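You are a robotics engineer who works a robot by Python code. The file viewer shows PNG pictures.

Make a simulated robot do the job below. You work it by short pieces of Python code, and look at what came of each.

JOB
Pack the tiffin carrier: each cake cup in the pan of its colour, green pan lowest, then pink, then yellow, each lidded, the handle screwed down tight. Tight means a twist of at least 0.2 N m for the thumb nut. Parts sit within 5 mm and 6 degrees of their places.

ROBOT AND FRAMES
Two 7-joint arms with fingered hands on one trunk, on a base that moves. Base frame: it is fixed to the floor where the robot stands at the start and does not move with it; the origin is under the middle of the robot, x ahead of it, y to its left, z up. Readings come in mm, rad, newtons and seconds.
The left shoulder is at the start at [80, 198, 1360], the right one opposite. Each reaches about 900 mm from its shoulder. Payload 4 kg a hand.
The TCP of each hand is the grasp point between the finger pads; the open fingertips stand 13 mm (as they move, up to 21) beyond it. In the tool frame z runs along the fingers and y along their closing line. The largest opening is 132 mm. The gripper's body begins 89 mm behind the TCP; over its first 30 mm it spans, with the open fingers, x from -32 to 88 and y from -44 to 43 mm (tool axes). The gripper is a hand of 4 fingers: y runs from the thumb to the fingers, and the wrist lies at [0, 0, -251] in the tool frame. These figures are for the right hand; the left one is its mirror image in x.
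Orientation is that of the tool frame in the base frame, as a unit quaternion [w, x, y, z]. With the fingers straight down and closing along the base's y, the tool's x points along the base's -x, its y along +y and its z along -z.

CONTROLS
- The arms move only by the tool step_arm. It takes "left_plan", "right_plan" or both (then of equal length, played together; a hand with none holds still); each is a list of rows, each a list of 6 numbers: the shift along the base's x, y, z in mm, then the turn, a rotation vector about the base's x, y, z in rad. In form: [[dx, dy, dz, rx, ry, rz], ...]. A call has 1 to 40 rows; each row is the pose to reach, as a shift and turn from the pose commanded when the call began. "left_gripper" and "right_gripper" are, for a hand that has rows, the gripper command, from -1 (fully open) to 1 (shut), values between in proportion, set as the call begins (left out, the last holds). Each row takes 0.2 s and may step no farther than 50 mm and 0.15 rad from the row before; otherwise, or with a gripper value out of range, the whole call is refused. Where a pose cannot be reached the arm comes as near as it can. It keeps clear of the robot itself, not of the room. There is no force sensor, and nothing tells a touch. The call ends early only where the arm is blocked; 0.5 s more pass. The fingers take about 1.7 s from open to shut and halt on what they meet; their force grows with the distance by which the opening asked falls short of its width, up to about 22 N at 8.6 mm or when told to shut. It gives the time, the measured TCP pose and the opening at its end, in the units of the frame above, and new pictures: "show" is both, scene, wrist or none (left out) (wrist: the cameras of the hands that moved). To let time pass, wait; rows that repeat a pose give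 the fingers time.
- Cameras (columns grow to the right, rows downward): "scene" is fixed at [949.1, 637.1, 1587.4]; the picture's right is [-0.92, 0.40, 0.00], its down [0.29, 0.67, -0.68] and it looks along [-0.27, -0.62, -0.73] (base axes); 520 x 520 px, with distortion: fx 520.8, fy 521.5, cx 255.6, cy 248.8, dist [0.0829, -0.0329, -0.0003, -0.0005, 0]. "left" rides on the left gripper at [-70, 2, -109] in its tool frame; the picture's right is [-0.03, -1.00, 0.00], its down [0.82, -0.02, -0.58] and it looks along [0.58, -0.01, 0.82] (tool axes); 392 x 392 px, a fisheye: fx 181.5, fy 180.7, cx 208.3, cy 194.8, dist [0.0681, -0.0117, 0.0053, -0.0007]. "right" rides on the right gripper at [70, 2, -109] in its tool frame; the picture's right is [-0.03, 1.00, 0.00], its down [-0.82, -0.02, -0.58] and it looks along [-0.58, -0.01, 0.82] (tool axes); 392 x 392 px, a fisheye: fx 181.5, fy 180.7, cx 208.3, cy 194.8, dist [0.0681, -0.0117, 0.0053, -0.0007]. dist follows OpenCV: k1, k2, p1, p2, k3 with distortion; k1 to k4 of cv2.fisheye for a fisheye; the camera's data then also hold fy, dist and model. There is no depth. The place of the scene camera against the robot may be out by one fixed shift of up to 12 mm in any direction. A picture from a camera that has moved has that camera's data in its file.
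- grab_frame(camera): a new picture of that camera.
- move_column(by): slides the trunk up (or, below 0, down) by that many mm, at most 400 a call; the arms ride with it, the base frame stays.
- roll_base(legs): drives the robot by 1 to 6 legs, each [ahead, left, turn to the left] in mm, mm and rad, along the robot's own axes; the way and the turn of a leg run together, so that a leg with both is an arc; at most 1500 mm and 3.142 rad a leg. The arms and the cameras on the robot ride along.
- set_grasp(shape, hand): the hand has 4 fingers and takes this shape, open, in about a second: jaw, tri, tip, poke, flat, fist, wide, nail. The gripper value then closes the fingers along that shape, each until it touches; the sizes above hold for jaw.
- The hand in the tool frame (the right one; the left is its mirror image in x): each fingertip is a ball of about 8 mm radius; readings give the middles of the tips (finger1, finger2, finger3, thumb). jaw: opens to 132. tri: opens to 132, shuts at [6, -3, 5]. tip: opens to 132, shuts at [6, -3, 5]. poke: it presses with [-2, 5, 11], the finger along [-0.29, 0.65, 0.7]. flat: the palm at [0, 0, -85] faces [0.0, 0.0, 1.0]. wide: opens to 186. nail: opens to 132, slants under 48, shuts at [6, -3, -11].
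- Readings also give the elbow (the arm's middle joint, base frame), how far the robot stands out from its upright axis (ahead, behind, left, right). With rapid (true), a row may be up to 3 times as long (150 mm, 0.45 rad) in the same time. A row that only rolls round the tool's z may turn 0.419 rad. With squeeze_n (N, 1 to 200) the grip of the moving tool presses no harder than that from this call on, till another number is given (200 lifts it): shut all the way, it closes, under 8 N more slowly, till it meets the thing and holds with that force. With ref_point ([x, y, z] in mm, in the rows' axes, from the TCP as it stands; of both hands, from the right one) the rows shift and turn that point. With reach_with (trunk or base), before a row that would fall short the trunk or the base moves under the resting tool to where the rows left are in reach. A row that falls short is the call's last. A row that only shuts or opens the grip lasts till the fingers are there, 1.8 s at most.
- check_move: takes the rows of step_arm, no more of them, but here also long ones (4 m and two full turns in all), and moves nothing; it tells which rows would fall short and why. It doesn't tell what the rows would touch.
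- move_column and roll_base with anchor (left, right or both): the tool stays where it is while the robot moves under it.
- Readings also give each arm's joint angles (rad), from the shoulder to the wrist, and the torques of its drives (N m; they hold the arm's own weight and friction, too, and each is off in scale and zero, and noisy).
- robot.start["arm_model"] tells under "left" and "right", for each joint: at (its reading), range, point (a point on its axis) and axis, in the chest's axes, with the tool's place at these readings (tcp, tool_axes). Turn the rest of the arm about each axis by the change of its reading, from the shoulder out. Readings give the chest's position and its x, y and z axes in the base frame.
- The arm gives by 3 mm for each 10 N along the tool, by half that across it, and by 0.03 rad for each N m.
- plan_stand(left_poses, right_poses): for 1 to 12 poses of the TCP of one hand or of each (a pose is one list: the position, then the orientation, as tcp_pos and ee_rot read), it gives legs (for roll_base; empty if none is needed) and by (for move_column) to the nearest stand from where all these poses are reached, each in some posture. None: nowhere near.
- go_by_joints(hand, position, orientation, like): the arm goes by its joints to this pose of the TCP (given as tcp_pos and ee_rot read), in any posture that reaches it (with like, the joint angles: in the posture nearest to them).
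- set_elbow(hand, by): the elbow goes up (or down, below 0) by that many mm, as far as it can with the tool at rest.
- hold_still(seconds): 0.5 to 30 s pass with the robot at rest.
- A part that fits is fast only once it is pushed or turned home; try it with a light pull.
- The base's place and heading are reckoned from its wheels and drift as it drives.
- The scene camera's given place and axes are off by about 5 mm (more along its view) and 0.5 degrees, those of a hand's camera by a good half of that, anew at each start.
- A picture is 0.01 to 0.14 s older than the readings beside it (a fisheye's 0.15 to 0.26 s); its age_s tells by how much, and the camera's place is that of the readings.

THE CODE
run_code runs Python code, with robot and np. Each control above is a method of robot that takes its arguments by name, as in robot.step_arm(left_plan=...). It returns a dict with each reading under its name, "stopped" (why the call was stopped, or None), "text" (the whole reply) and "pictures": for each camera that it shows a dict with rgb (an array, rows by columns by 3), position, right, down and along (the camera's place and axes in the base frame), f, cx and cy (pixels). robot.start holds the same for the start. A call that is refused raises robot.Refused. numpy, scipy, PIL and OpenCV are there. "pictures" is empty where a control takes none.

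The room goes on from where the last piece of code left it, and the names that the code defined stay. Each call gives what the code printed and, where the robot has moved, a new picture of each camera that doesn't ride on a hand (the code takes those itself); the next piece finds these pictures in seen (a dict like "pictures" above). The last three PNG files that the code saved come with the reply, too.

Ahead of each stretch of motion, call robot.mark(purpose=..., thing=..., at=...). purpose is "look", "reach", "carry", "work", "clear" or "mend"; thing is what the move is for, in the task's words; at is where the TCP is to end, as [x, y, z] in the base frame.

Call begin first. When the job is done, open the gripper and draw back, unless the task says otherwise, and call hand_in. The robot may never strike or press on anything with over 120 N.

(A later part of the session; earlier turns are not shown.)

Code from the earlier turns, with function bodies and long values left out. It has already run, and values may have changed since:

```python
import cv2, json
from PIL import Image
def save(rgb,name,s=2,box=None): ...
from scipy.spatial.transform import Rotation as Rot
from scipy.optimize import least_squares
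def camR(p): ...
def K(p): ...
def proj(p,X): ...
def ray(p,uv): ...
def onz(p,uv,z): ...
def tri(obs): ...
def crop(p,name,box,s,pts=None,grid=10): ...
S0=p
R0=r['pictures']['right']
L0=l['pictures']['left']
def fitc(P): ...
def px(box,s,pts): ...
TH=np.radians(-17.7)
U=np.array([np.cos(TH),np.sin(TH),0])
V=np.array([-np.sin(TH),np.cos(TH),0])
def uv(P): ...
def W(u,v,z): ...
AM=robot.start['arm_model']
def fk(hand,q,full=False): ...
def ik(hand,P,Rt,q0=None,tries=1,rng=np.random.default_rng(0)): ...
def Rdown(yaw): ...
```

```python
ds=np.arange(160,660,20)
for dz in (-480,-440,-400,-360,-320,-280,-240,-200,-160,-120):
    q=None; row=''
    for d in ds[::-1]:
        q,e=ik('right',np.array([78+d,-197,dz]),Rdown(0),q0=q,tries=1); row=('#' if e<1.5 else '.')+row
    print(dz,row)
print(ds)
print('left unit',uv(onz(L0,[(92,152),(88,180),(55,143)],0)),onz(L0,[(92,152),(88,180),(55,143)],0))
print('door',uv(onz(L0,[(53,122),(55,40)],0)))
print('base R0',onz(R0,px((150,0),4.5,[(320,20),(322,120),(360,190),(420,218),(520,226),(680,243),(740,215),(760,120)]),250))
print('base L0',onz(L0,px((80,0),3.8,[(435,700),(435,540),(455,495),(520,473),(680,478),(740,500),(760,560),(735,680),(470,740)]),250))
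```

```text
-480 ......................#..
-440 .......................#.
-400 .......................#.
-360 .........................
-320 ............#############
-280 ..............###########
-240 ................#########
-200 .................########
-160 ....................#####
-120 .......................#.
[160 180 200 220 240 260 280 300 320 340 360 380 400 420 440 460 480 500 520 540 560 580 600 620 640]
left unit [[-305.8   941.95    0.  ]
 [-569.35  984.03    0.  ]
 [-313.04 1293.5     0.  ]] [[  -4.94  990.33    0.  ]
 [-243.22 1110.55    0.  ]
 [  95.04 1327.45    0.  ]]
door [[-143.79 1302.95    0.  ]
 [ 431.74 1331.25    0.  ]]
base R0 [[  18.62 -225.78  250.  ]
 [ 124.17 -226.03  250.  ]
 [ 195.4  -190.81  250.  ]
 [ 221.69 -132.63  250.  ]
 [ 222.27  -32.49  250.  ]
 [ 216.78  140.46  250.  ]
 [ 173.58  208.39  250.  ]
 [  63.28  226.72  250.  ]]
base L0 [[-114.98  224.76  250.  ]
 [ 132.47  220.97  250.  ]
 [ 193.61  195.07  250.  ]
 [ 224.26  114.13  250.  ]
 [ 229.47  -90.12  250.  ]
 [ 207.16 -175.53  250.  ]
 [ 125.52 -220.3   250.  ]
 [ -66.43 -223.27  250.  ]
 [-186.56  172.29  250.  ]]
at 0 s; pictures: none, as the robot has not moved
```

```python
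for dz in (-480,-440,-400,-360,-320,-280,-240,-200,-160):
    row=''; q=None
    for d in ds:
        q1,e=ik('right',np.array([78+d,-197,dz]),Rdown(0),q0=q,tries=2); row+=('#' if e<1.5 else '.')
        if e<1.5: q=q1
    print(dz,row)
for d,dz in ((250,-420),(400,-420),(600,-420),(500,-250),(600,-250)):
    q,e=ik('right',np.array([78+d,-197,dz]),Rdown(0),tries=2); P,R_,pts=fk('right',q,True); print(d,dz,q,e,(pts[1:,[0,2]]-[78,0]).round(0).tolist())
```

```text
-480 #######################..
-440 ########################.
-400 ########################.
-360 ....####################.
-320 ............#############
-280 ..............###########
-240 ................#########
-200 .................########
-160 ....................#####
250 -420 [-0.   -0.85  1.14  1.7   2.04  2.65  0.47] 0.0011914917126144078 [[0.0, 0.0], [-126.0, -110.0], [-43.0, -261.0], [61.0, -254.0], [250.0, -169.0], [250.0, -239.0]]
400 -420 [-0.   -0.29  1.13  1.1   2.14  2.53  0.57] 0.0007428521557174348 [[0.0, 0.0], [-47.0, -161.0], [103.0, -246.0], [207.0, -244.0], [400.0, -169.0], [400.0, -239.0]]
600 -420 [-0.    0.84  0.32  0.45  2.49  1.97  0.92] 0.0040678000236807526 [[0.0, 0.0], [125.0, -112.0], [294.0, -146.0], [393.0, -178.0], [600.0, -169.0], [600.0, -239.0]]
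500 -250 [-0.    0.29  1.37  0.39  1.87  2.83  0.3 ] 0.0009160662289935625 [[0.0, 0.0], [49.0, -160.0], [213.0, -108.0], [316.0, -95.0], [500.0, 1.0], [500.0, -69.0]]
600 -250 [-0.    0.92  0.55  0.5   2.09  2.58  0.52] 0.002649843229640059 [[0.0, 0.0], [134.0, -102.0], [305.0, -83.0], [409.0, -79.0], [600.0, 1.0], [600.0, -69.0]]
at 0 s; pictures: none, as the robot has not moved
```

```python
def quat(R): q=Rot.from_matrix(R).as_quat(); return [float(q[3]),float(q[0]),float(q[1]),float(q[2])]
def Rq(q): return Rot.from_quat([q[1],q[2],q[3],q[0]]).as_matrix()
def pose(u,v,z,yd): return [float(a) for a in W(u,v,z)]+quat(Rdown(TH+np.radians(yd)))
key=[pose(982,186,830,45),pose(982,248,830,-45),pose(944,12,815,0),pose(563,-22,828,-45),pose(563,82,900,-45),pose(591,187,900,-45),pose(650,-85,870,0),pose(827,510,1070,45),pose(827,510,845,45),pose(827,604,1010,0),pose(827,417,1030,0)]
r=robot.plan_stand(right_poses=key); print(r['text'])
r=robot.plan_stand(right_poses=key[:7]); print(r['text'])
```

```text
legs: None
by: None
legs: [[525.0, -600.0, 0.0], [0.0, 0.0, 1.571]]
by: -100.0
at 0 s; pictures: scene
```

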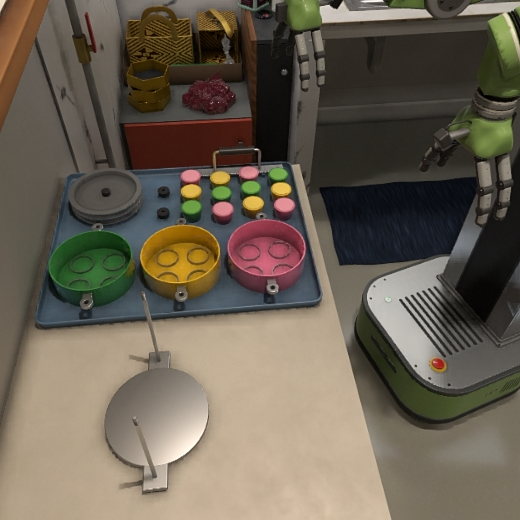

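```python
st=robot.start
def test(stand,pts,verbose=False):
    uc,vc,phi,ch=stand; Rs=Rot.from_euler('z',np.radians(phi)).as_matrix()
    p0=np.array(st['right_tcp_pos']); R0_=Rq(st['right_ee_rot']); out=[]
    for (u,v,z,yd) in pts:
        P=Rs.T@np.array([u-uc,v-vc,z+1359-ch]); R=Rdown(np.radians(yd-phi))
        row=list(P-p0)+list(Rot.from_matrix(R@R0_.T).as_rotvec())
        r=robot.check_move(right_plan=[[float(a) for a in row]]); print((u,v,z,yd),P.round(0),r['text'][:260].replace('\n',' | '))
kp=[(982,186,830,45),(982,248,830,-45),(944,12,815,0),(563,-22,828,-45),(563,82,828,-45),(563,82,900,-45),(591,187,900,-45),(591,249,900,45),(622,218,935,45),(650,-85,870,0),(827,510,1070,45),(827,510,845,45),(827,604,1010,0),(827,417,1030,0)]
test((195,190+83,45,1290),kp)
```

```text
(982, 186, 830, 45) [ 495. -618.  899.] every row is in reach | right fingertips at the last pose, as now bent (base frame): [[476.0, -543.0, 894.0], [512.0, -543.0, 894.0], [512.0, -691.0, 894.0], [476.0, -691.0, 894.0]]
(982, 248, 830, -45) [ 539. -574.  899.] every row is in reach | right fingertips at the last pose, as now bent (base frame): [[612.0, -555.0, 894.0], [612.0, -591.0, 894.0], [464.0, -591.0, 894.0], [464.0, -555.0, 894.0]]
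(944, 12, 815, 0) [ 345. -714.  884.] every row is in reach | right fingertips at the last pose, as now bent (base frame): [[384.0, -648.0, 879.0], [409.0, -674.0, 879.0], [305.0, -778.0, 879.0], [279.0, -753.0, 879.0]]
(563, -22, 828, -45) [  52. -469.  897.] right hand would fall short: row 1 (row 1: the arm would meet the robot's body; short by 381.0 mm and 1.326 rad; another posture of the arm reaches the last pose; with reach_with the robot looks for a place from which the rows are in reach) | right fingertips at
(563, 82, 828, -45) [ 125. -395.  897.] right hand would fall short: row 1 (row 1: the arm would meet the robot's body; short by 295.0 mm and 1.274 rad; another posture of the arm reaches the last pose; with reach_with the robot looks for a place from which the rows are in reach) | right fingertips at
(563, 82, 900, -45) [ 125. -395.  969.] right hand would fall short: row 1 (row 1: the arm would meet the robot's body; short by 289.0 mm and 1.326 rad; another posture of the arm reaches the last pose; with reach_with the robot looks for a place from which the rows are in reach) | right fingertips at
(591, 187, 900, -45) [ 219. -341.  969.] right hand would fall short: row 1 (row 1: the arm would meet the robot's body; short by 187.0 mm and 1.222 rad; the last pose is in reach with the trunk moved by 50.0 mm; with reach_with the robot looks for a place from which the rows are in reach) | right fing
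(591, 249, 900, 45) [ 263. -297.  969.] right hand would fall short: row 1 (row 1: the arm would meet the robot's body; short by 142.0 mm and 0.0 rad; the last pose is in reach with the trunk moved by 50.0 mm; with reach_with the robot looks for a place from which the rows are in reach) | right finger
(622, 218, 935, 45) [ 263. -341. 1004.] right hand would fall short: row 1 (row 1: the arm would meet the robot's body; short by 139.0 mm and 0.0 rad; no clear posture reaches the last pose from here; it does with the base 71.0 mm ahead and 71.0 to the left; it does with the tool turned by [-0.524, 
(650, -85, 870, 0) [  69. -575.  939.] right hand would fall short: row 1 (row 1: the arm would meet the robot's body; short by 394.0 mm and 0.646 rad; another posture of the arm reaches the last pose; with reach_with the robot looks for a place from which the rows are in reach) | right fingertips at
(827, 510, 1070, 45) [ 614. -279. 1139.] every row is in reach | right fingertips at the last pose, as now bent (base frame): [[596.0, -204.0, 1134.0], [632.0, -204.0, 1134.0], [632.0, -352.0, 1134.0], [596.0, -352.0, 1134.0]]
(827, 510, 845, 45) [ 614. -279.  914.] every row is in reach | right fingertips at the last pose, as now bent (base frame): [[596.0, -204.0, 909.0], [632.0, -204.0, 909.0], [632.0, -352.0, 909.0], [596.0, -352.0, 909.0]]
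(827, 604, 1010, 0) [ 681. -213. 1079.] every row is in reach | right fingertips at the last pose, as now bent (base frame): [[720.0, -147.0, 1074.0], [745.0, -172.0, 1074.0], [640.0, -277.0, 1074.0], [615.0, -252.0, 1074.0]]
(827, 417, 1030, 0) [ 549. -345. 1099.] every row is in reach | right fingertips at the last pose, as now bent (base frame): [[587.0, -279.0, 1094.0], [613.0, -305.0, 1094.0], [508.0, -409.0, 1094.0], [483.0, -384.0, 1094.0]]
at 0 s; pictures: scene
```

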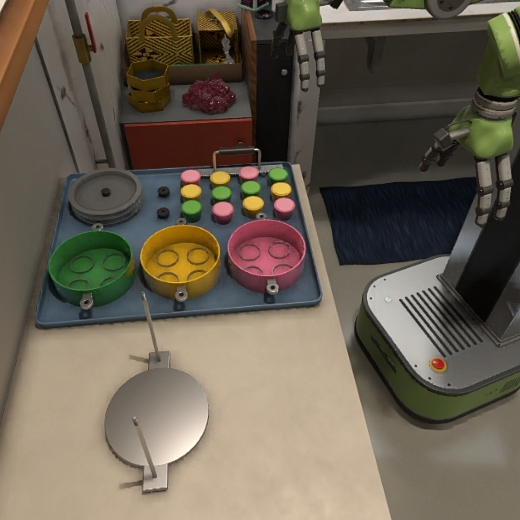

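```python
import re
p0=np.array(st['right_tcp_pos']); R00=Rq(st['right_ee_rot'])
def chk(pts):
    rows=[[float(a) for a in list(np.array(P)-p0)+list(Rot.from_matrix(R@R00.T).as_rotvec())] for P,R in pts]
    return robot.check_move(right_plan=rows)
def radial(az,dz,dlist,yaw=None):
    a=np.radians(az); yaw=a if yaw is None else yaw
    pts=[((80+480*np.cos(-.25),-197+480*np.sin(-.25),1359-420),Rdown(0))]
    for t in (.5,1): 
        b=-.25+(a+.25)*t; pts.append(((80+480*np.cos(b),-197+480*np.sin(b),1359-420),Rdown(yaw*t)))
    pts+=[((80+d*np.cos(a),-197+d*np.sin(a),1359+dz),Rdown(yaw)) for d in dlist]
    r=chk(pts); m=re.search(r'row (\d+)',r['text']); 
    if 'every row' in r['text']: return dlist[-1],''
    k=int(m.group(1))-4; return (dlist[k-1] if k>0 else None), re.search(r'\(row \d+: ([^;]*)',r['text']).group(1)
for az in (0,-30,-60,-90):
    print(az,[(dz,radial(az,dz,list(range(500,150,-20)))) for dz in (-480,-430,-380,-340)])
for dz in (-560,-520,-480,-430,-380,-300,-240,-200): print(dz,radial(-45,dz,list(range(540,660,10))))
```

```text
0 [(-480, (160, '')), (-430, (160, '')), (-380, (160, '')), (-340, (240, 'joint 2, 6 at its end (1 is at the shoulder)'))]
-30 [(-480, (240, "the arm would meet the robot's body")), (-430, (280, "the arm would meet the robot's body")), (-380, (320, "the arm would meet the robot's body")), (-340, (340, "the arm would meet the robot's body"))]
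-60 [(-480, (160, '')), (-430, (160, '')), (-380, (160, '')), (-340, (240, 'joint 2, 6 at its end (1 is at the shoulder)'))]
-90 [(-480, (160, '')), (-430, (160, '')), (-380, (160, '')), (-340, (240, 'joint 2, 6 at its end (1 is at the shoulder)'))]
-560 (570, 'the arm is stretched')
-520 (590, 'the arm is stretched')
-480 (610, 'the arm is stretched')
-430 (620, 'the arm is stretched')
-380 (630, 'the arm is stretched')
-300 (650, '')
-240 (650, '')
-200 (650, '')
at 0 s; pictures: scene
```

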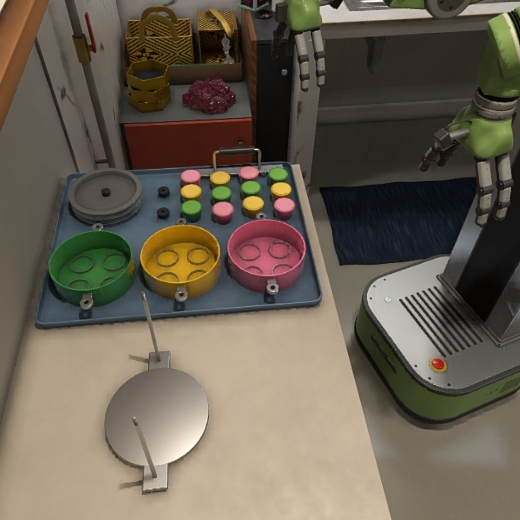

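```python
for az in (10,-10,-20,-40,-45,-50,-55,-60,-70,-80,-100):
    print(az,[(dz,radial(az,dz,list(range(500,150,-20)))[0]) for dz in (-520,-480,-430,-380,-340)])
```

```text
10 [(-520, 160), (-480, 160), (-430, 160), (-380, 160), (-340, 240)]
-10 [(-520, 260), (-480, 280), (-430, 300), (-380, 340), (-340, 340)]
-20 [(-520, 240), (-480, 260), (-430, 280), (-380, 320), (-340, 340)]
-40 [(-520, 240), (-480, 260), (-430, 300), (-380, 320), (-340, 340)]
-45 [(-520, 260), (-480, 280), (-430, 300), (-380, 320), (-340, 340)]
-50 [(-520, 200), (-480, 240), (-430, 280), (-380, 300), (-340, 340)]
-55 [(-520, 180), (-480, 200), (-430, 240), (-380, 280), (-340, 300)]
-60 [(-520, 160), (-480, 160), (-430, 160), (-380, 160), (-340, 240)]
-70 [(-520, 160), (-480, 160), (-430, 160), (-380, 160), (-340, 240)]
-80 [(-520, 160), (-480, 160), (-430, 160), (-380, 160), (-340, 240)]
-100 [(-520, 160), (-480, 160), (-430, 160), (-380, 160), (-340, 240)]
at 0 s; pictures: scene
```

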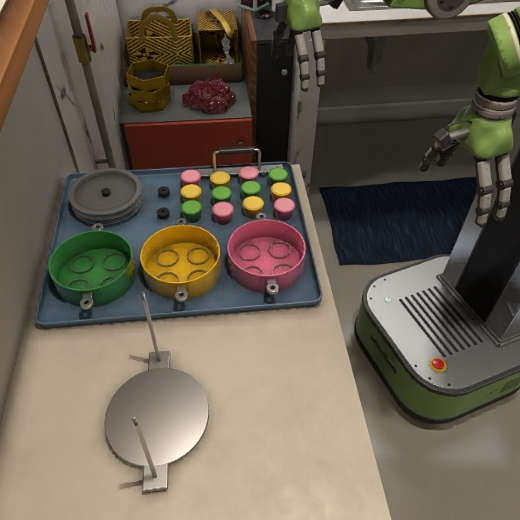

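```python
LOG=[]
def keep(r):
    global cur
    if 'right_tcp_pos' in r: cur=r
    return r
def brief(r=None):
    r=r or cur
    P=np.array(r['right_tcp_pos']); R=Rq(r['right_ee_rot'])
    print('t',r['time_s'],'stop',r['stopped'],'uvz',uv(P)[0].round(1),'yaw',round(np.degrees(np.arctan2(-R[1,0],-R[0,0])-TH),1),'zax',uv(R[:,2])[0].round(3),'w',r['right_gripper_width'],'chest',r['chest position'][2],'q',np.array(r['right_joint angles']))
robot.mark(purpose='reach',thing='cake cups',at=[float(a) for a in W(586,463,1031)])
r=keep(robot.roll_base(legs=[[242.6,267.3,0.4765]])); print(r['text'])
S1=r['pictures']['scene']
def shot(c='right'): 
    p=robot.grab_frame(camera=c)['pictures'][c]; p=dict(p); p['st']=cur; return p
R1=shot(); save(R1['rgb'],'a.png',2.5); brief()
```

```text
time_s: 3.0
left_tcp_pos: [404.6, 624.1, 1009.7]
left_ee_rot: [-0.001, -0.251, 0.968, 0.0]
left_gripper_width: 131.4
left_shape: jaw
left_fingertips: [[-17.8, 73.7, 5.7], [17.7, 74.2, 5.2], [17.6, -73.6, 4.7], [-18.4, -73.9, 4.6]]
left_joint angles: [-0.15, -0.981, 1.625, 1.403, 1.892, 2.813, -2.67]
left_joint torques: [0.0, 3.12, 10.7, 5.35, 0.06, 0.06, 0.16]
left_elbow: [135.3, 521.1, 1152.7]
right_tcp_pos: [699.2, 280.0, 1029.7]
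right_ee_rot: [-0.001, -0.251, 0.968, 0.0]
right_gripper_width: 131.7
right_shape: jaw
right_fingertips: [[17.4, 74.4, 5.3], [-18.1, 74.1, 5.1], [-17.2, -73.7, 5.0], [18.6, -74.0, 5.3]]
right_joint angles: [0.244, -0.49, 1.611, 0.939, 1.845, 2.862, 0.03]
right_joint torques: [0.24, 7.64, 17.64, 7.01, 0.03, -0.07, -0.22]
right_elbow: [420.3, 202.1, 1170.1]
trunk travel left (down, up): [-769.0, 71.0]
robot x, y, heading: [167.9, 315.1, 0.503]
stands out: [492.0, 275.0, 279.0, 370.0]
chest position: [172.9, 317.3, 1359.8]
chest axes: [[0.8736, 0.4867, -0.0017], [-0.4867, 0.8736, -0.0004], [0.0013, 0.0012, 1.0]]
t 3.0 stop None uvz [ 581.   479.3 1029.7] yaw 46.8 zax [-0. -0. -1.] w 131.7 chest 1359.8 q [ 0.24 -0.49  1.61  0.94  1.84  2.86  0.03]
at 3 s; pictures: scene, a.png
```

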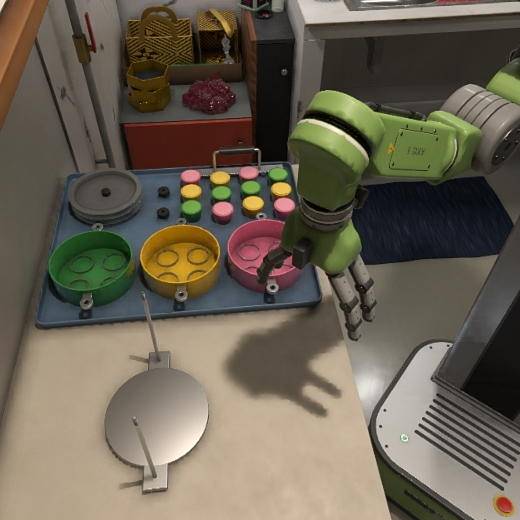

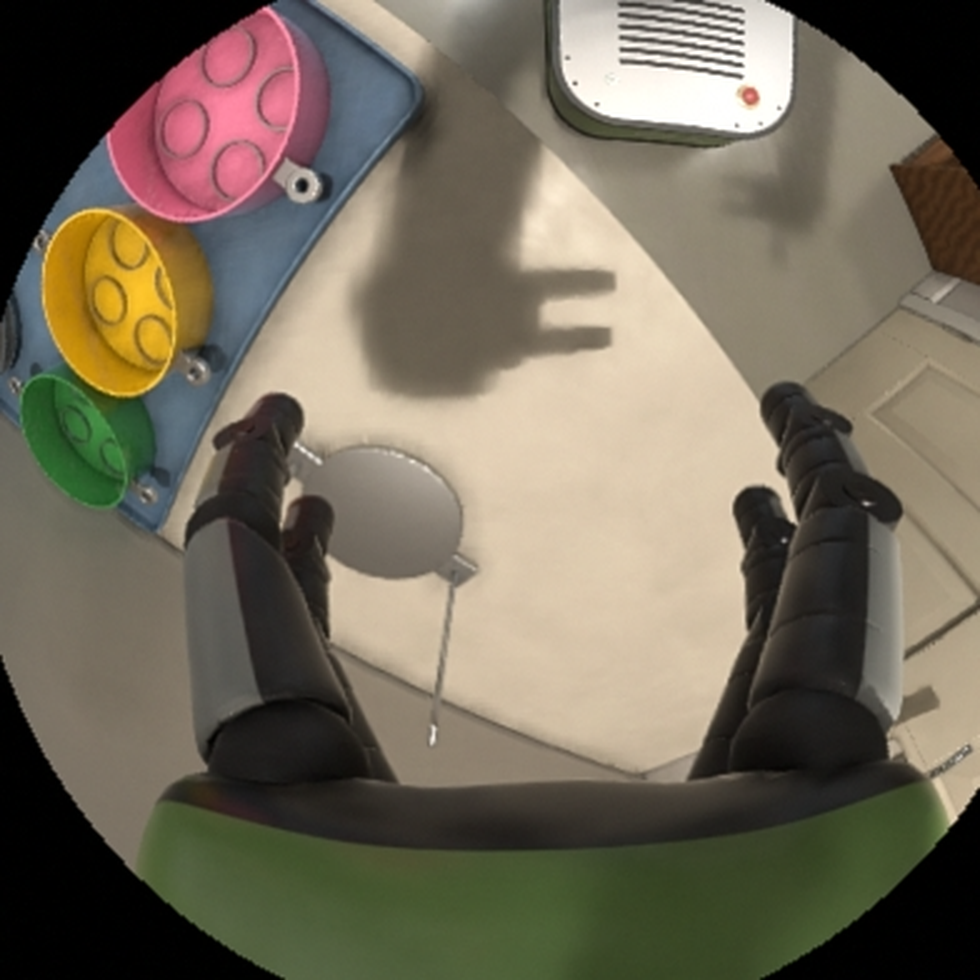

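```python
from scipy.spatial.transform import Slerp
from scipy.interpolate import PchipInterpolator
def meas(r=None):
    r=r or cur; return np.array(r['right_tcp_pos'],float),Rq(r['right_ee_rot'])
cmdP,cmdR=meas()
def Ry(yd,tilt=0,roll=0):  # yaw from u in degrees; tilt: fingers lean along the yaw direction
    return Rot.from_euler('z',TH+np.radians(yd)).as_matrix()@Rot.from_euler('y',-np.radians(tilt)).as_matrix()@Rot.from_euler('x',np.radians(roll)).as_matrix()@np.diag([-1.,1,-1])
def dense(wps,P0,R0,blend):
    Ps=[np.array(P0,float)]+[np.array(w[0],float) for w in wps]; Rs=[R0]
    for w in wps: Rs.append(Rs[-1] if w[1] is None else w[1])
    vs=[w[2] if len(w)>2 else 45 for w in wps]
    P=[Ps[0]]; Q=[Rot.from_matrix(Rs[0]).as_quat()]; dt=0.02
    for i in range(len(wps)):
        rv=Rot.from_matrix(Rs[i+1]@Rs[i].T).as_rotvec(); an=np.linalg.norm(rv)
        T=max(np.linalg.norm(Ps[i+1]-Ps[i])/vs[i],an/0.14,dt); n=int(np.ceil(T/dt))
        for k in range(1,n+1):
            P.append(Ps[i]+(Ps[i+1]-Ps[i])*k/n); q=(Rot.from_rotvec(rv*k/n)*Rot.from_matrix(Rs[i])).as_quat()
            Q.append(q if q@Q[-1]>0 else -q)
    X=np.c_[np.array(P),np.array(Q)]; m=max(int(blend/dt),1)
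    X=np.r_[np.repeat(X[:1],m-1,0),X,np.repeat(X[-1:],m-1,0)]
    X=np.array([np.convolve(X[:,j],np.ones(m)/m,'valid') for j in range(7)]).T
    n=max(int(np.ceil((len(X)-1)*dt-1e-6)),1); idx=np.round(np.linspace(0,len(X)-1,n+1)).astype(int)[1:]
    return [(X[i,:3],Rot.from_quat(X[i,3:]).as_matrix()) for i in idx]
def torows(ps): return [[float(a) for a in np.r_[P-cmdP,Rot.from_matrix(R@cmdR.T).as_rotvec()]] for P,R in ps]
def dry(wps,blend=0.8):
    ps=dense(wps,cmdP,cmdR,blend); r=robot.check_move(right_plan=torows(ps)); print(len(ps),r['text'].split('\n')[0][:300]); return 'every row' in r['text']
def play(ps,g=None,sq=None,check=True):
    global cmdP,cmdR
    rows=torows(ps)
    if check:
        c=robot.check_move(right_plan=rows)
        if 'every row' not in c['text']: raise RuntimeError(c['text'][:400])
    kw={}
    if g is not None: kw['right_gripper']=float(g)
    if sq is not None: kw['squeeze_n']=float(sq)
    r=keep(robot.step_arm(right_plan=rows,**kw))
    if r['stopped']:
        print(r['text']); cmdP,cmdR=meas(); raise RuntimeError('stopped')
    cmdP,cmdR=ps[-1]; return r
def go(wps,g=None,sq=None,blend=0.8,check=True): return play(dense(wps,cmdP,cmdR,blend),g,sq,check)
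def grip(g,sq=None): return play([(cmdP,cmdR)],g,sq,False)
def mark(purpose,thing,at): robot.mark(purpose=purpose,thing=thing,at=[float(a) for a in at])
mark('reach','cake cups',cmdP)
r=keep(robot.set_grasp(shape='tri',hand='right')); print(r['right_fingertips'],r['right_gripper_width']); brief()
R1b=shot(); save(R1b['rgb'],'a.png',2.5)
dry([(W(690,330,1060),Ry(10,42))])
dry([(W(690,330,1060),Ry(10,42)),(W(660,160,960),Ry(-45))])
```

```text
[[17.4, 74.4, 5.3], [-18.1, 74.1, 5.1], [-17.2, -73.7, 5.0], [18.6, -74.0, 5.3]] 131.7
t 3.9 stop None uvz [ 581.1  477.6 1030.2] yaw 46.8 zax [-0. -0. -1.] w 131.7 chest 1360.0 q [ 0.24 -0.49  1.61  0.94  1.84  2.86  0.03]
8 every row is in reach
17 every row is in reach
at 4 s; pictures: scene, a.png
```

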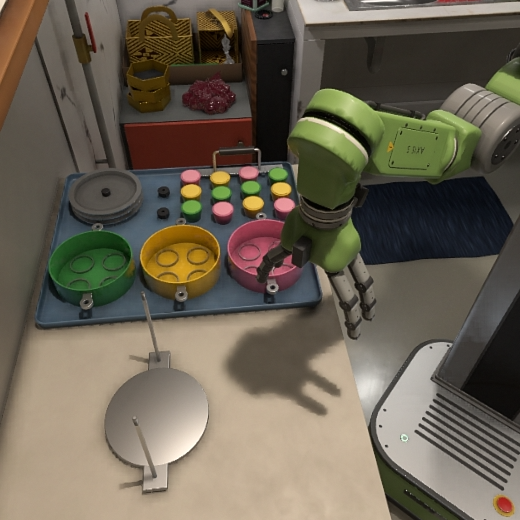

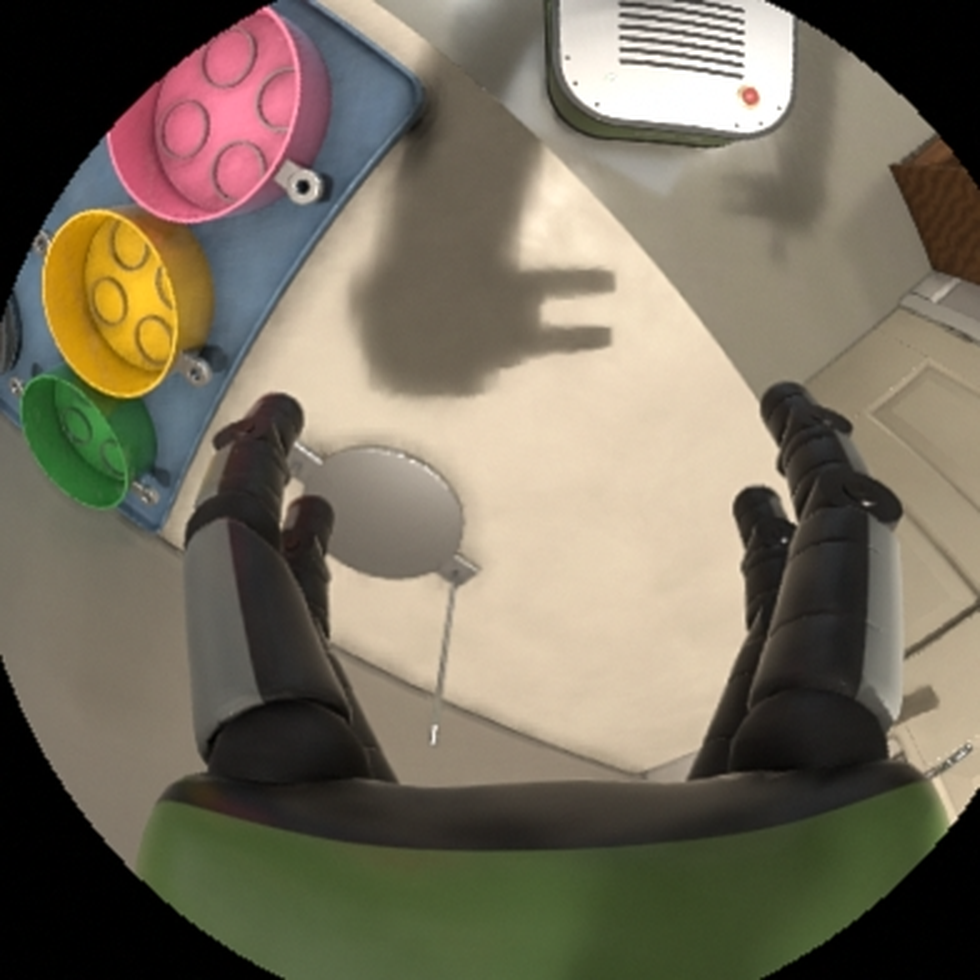

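```python
cmdP,cmdR=(np.array(cur['right_tcp_pos'])+cmdP)/2,cmdR
mark('look','wall shelf above the pans',W(690,330,1060))
r=go([(W(690,330,1060),Ry(10,42))],g=0.1); brief(); print(r['right_fingertips'],cmdP-meas()[0])
R2=shot(); save(R2['rgb'],'a.png',2.5)
```

```text
t 6.6 stop None uvz [ 689.1  330.2 1059.8] yaw 9.9 zax [ 0.66  0.12 -0.74] w 59.0 chest 1357.7 q [ 0.72 -0.45  0.77  2.03  2.54  1.98  0.87]
[[18.2, 36.6, 4.9], [-18.1, 36.6, 5.2], [-18.0, -36.7, 4.9], [18.3, -38.3, 5.2]] [ 0.77 -0.4   0.2 ]
at 7 s; pictures: scene, a.png
```

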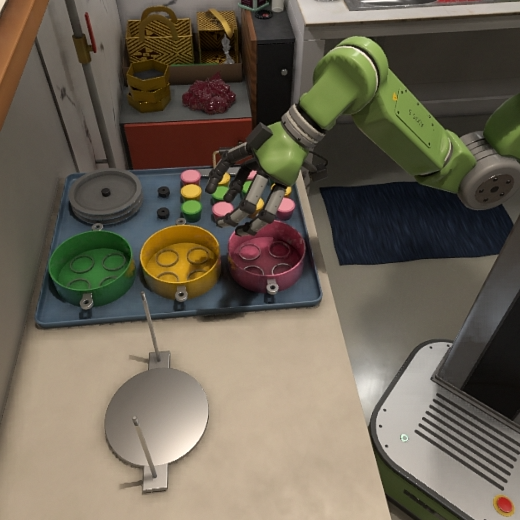

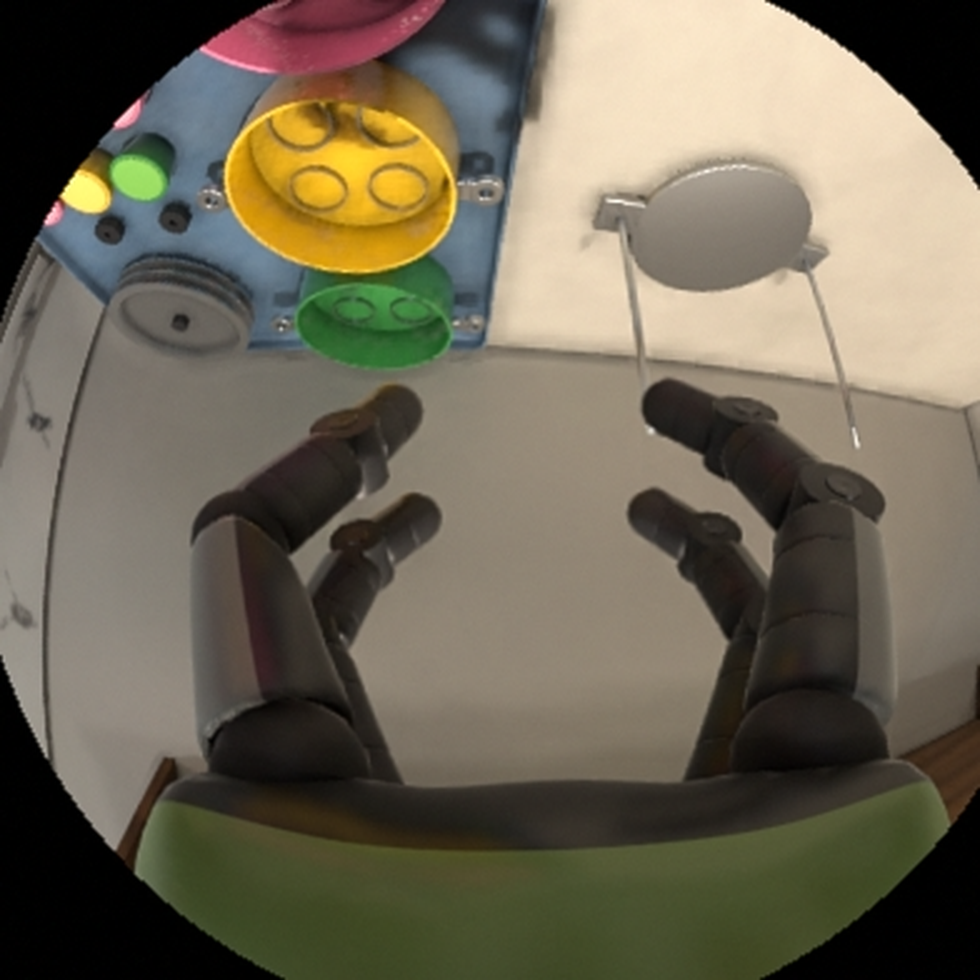

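```python
def onplane(p,uvs,n,d):
    r=ray(p,uvs); o=np.array(p['position']); return o+r*((d-o@n)/(r@n))[:,None]
print('wall foot',uv(onz(R2,px((0,0),2.5,[(520,348),(700,367),(960,406)]),800)))
print('shelf back',uv(onplane(R2,px((0,0),2.5,[(165,758),(892,757),(974,719)]),U,1070)))
def toolcam(p):
    P,R=meas(p['st']); q=dict(p); q['position']=R.T@(np.array(p['position'])-P)
    for k in ('right','down','along'): q[k]=R.T@np.array(p[k])
    return q
T2=toolcam(R2); print(T2['position'],T2['right'],T2['along'], cur['right_ee_rot'],cur['right_tcp_pos'],R2['right'].tolist())
def planeview(T,x,name,yr=(-100,100),zr=(-100,30),s=6):
    ys,zs=np.meshgrid(np.arange(yr[0],yr[1],1/s),np.arange(zr[0],zr[1],1/s))
    q=proj(T,np.c_[np.full(ys.size,x),ys.ravel(),zs.ravel()]).astype(np.float32)
    im=cv2.remap(T['rgb'],q[:,0].reshape(ys.shape),q[:,1].reshape(ys.shape),cv2.INTER_CUBIC)
    im=np.clip(255*(im/255.)**0.6,0,255).astype(np.uint8)
    for y in range(yr[0],yr[1],10): cv2.line(im,((y-yr[0])*s,0),((y-yr[0])*s,im.shape[0]),(0,120,255) if y else (255,0,0),1); cv2.putText(im,str(y),((y-yr[0])*s+2,12),0,.4,(255,255,0))
    for z in range(zr[0],zr[1],10): cv2.line(im,(0,(z-zr[0])*s),(im.shape[1],(z-zr[0])*s),(0,120,255) if z else (255,0,0),1); cv2.putText(im,str(z),(2,(z-zr[0])*s-2),0,.4,(255,255,0))
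    Image.fromarray(im).save(name)
planeview(T2,18,'a.png'); planeview(T2,-18,'b.png'); planeview(toolcam(R1b),-18,'c.png')
```

```text
wall foot [[1062.05  388.32  800.  ]
 [1067.16  645.15  800.  ]
 [1036.9  1282.21  800.  ]]
shelf back [[1070.    -39.5  1312.43]
 [1070.    983.42 1413.54]
 [1070.   1260.47 1420.4 ]]
[  70.09    0.6  -110.04] [-0.03  1.    0.  ] [-0.58 -0.02  0.82] [0.359, 0.063, 0.931, -0.024] [756.9, 105.0, 1059.8] [0.1546, 0.9878, 0.0166]
at 7 s; pictures: a.png, b.png, c.png
```

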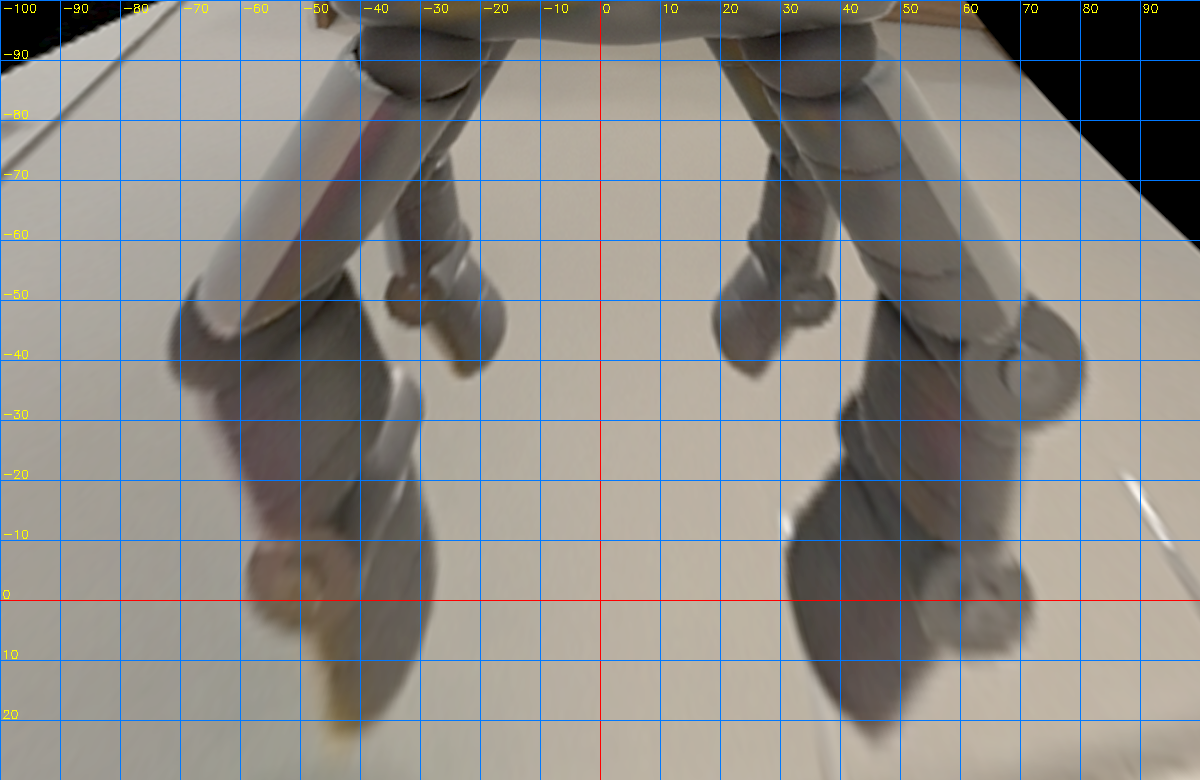

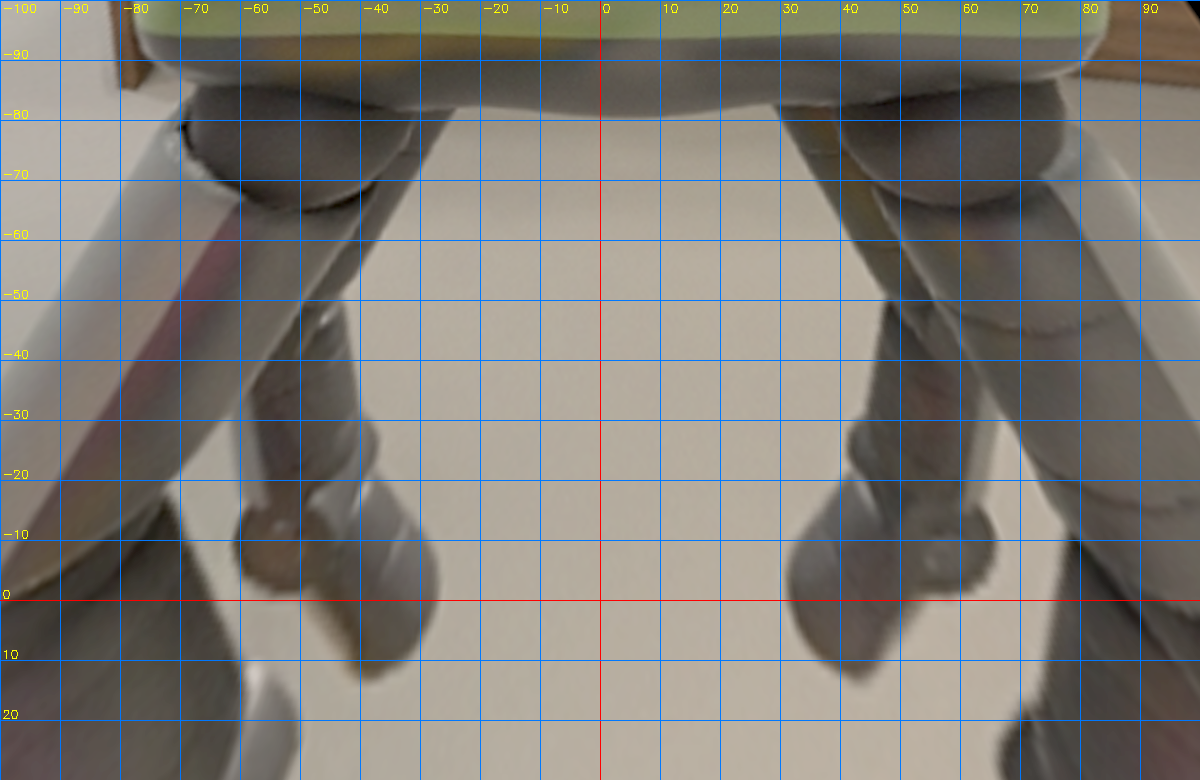

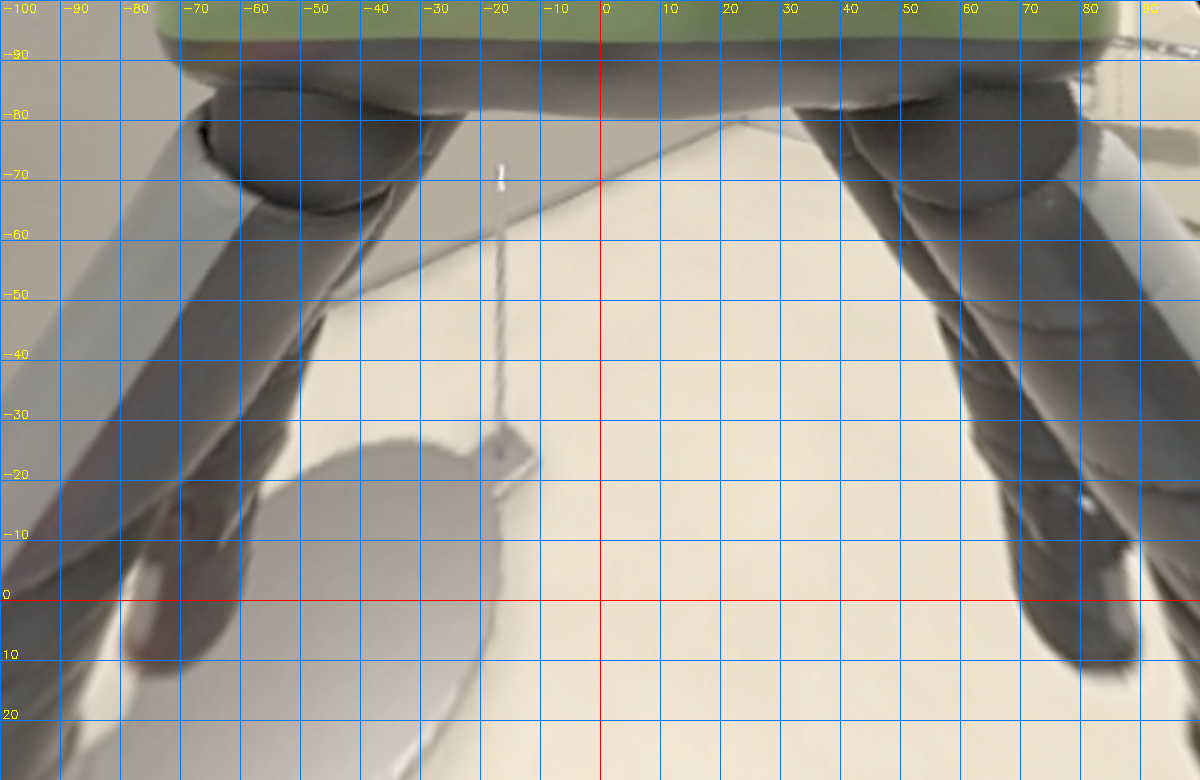

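```python
for P_ in (R0,R1,R1b,R2):
    T=toolcam(P_); print(T['position'],np.round(T['right'],4).tolist(),np.round(T['along'],4).tolist(),P_['position'],P_['st']['right_tcp_pos']) if 'st' in P_ else None
```

```text
Traceback (most recent call last):
  File "code19", line 3, in <module>
    T=toolcam(P_); print(T['position'],np.round(T['right'],4).tolist(),np.round(T['along'],4).tolist(),P_['position'],P_['st']['right_tcp_pos']) if 'st' in P_ else None
  File "code18", line 7, in toolcam
    P,R=meas(p['st']); q=dict(p); q['position']=R.T@(np.array(p['position'])-P)
             ~^^^^^^
KeyError: 'st'
at 7 s; pictures: none, as the robot has not moved
```

```python
R0=dict(R0); R0['st']=st
for P_ in (R0,R1,R1b,R2):
    T=toolcam(P_); print(T['position'],np.round(T['right'],4).tolist(),np.round(T['along'],4).tolist(),P_['position'],P_['st']['right_tcp_pos'])
def avg(c,n=6):
    ps=[shot(c) for i in range(n)]; p=ps[0]; print(c,'frame noise',np.std(ps[0]['rgb'].astype(float)-ps[1]['rgb']),[q['position'].tolist() for q in ps[:2]])
    p['rgb']=np.round(np.mean([q['rgb'] for q in ps],0)).astype(np.uint8); return p
R2=avg('right'); S2=avg('scene')
crop(R1b,'a.png',(0,0,180,220),5.5); crop(R2,'b.png',(10,0,220,160),6); crop(R2,'c.png',(220,50,370,190),7)
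```

```text
[  69.72    2.4  -107.46] [-0.0253, 0.9997, -0.0002] [-0.578, -0.0145, 0.8158] [ 374.5 -286.6 1138.6] [444.0, -289.0, 1031.0]
[  69.71    2.43 -108.16] [-0.0253, 0.9997, 0.0005] [-0.5781, -0.0149, 0.8158] [ 637.3  248.3 1138. ] [699.2, 280.0, 1029.7]
[  69.45    3.31 -109.16] [-0.0258, 0.9996, -0.0001] [-0.5772, -0.0147, 0.8164] [ 636.7  247.5 1139.5] [698.8, 278.3, 1030.2]
[  70.09    0.6  -110.04] [-0.0258, 0.9996, 0.0017] [-0.5761, -0.0163, 0.8172] [ 632.3  122.5 1094.3] [756.9, 105.0, 1059.8]
right frame noise 2.0265926810369437 [[632.3, 122.5, 1094.3], [632.3, 122.5, 1094.3]]
scene frame noise 1.0936048954317161 [[949.1, 637.2, 1587.4], [949.1, 637.2, 1587.4]]
at 7 s; pictures: a.png, b.png, c.png
```

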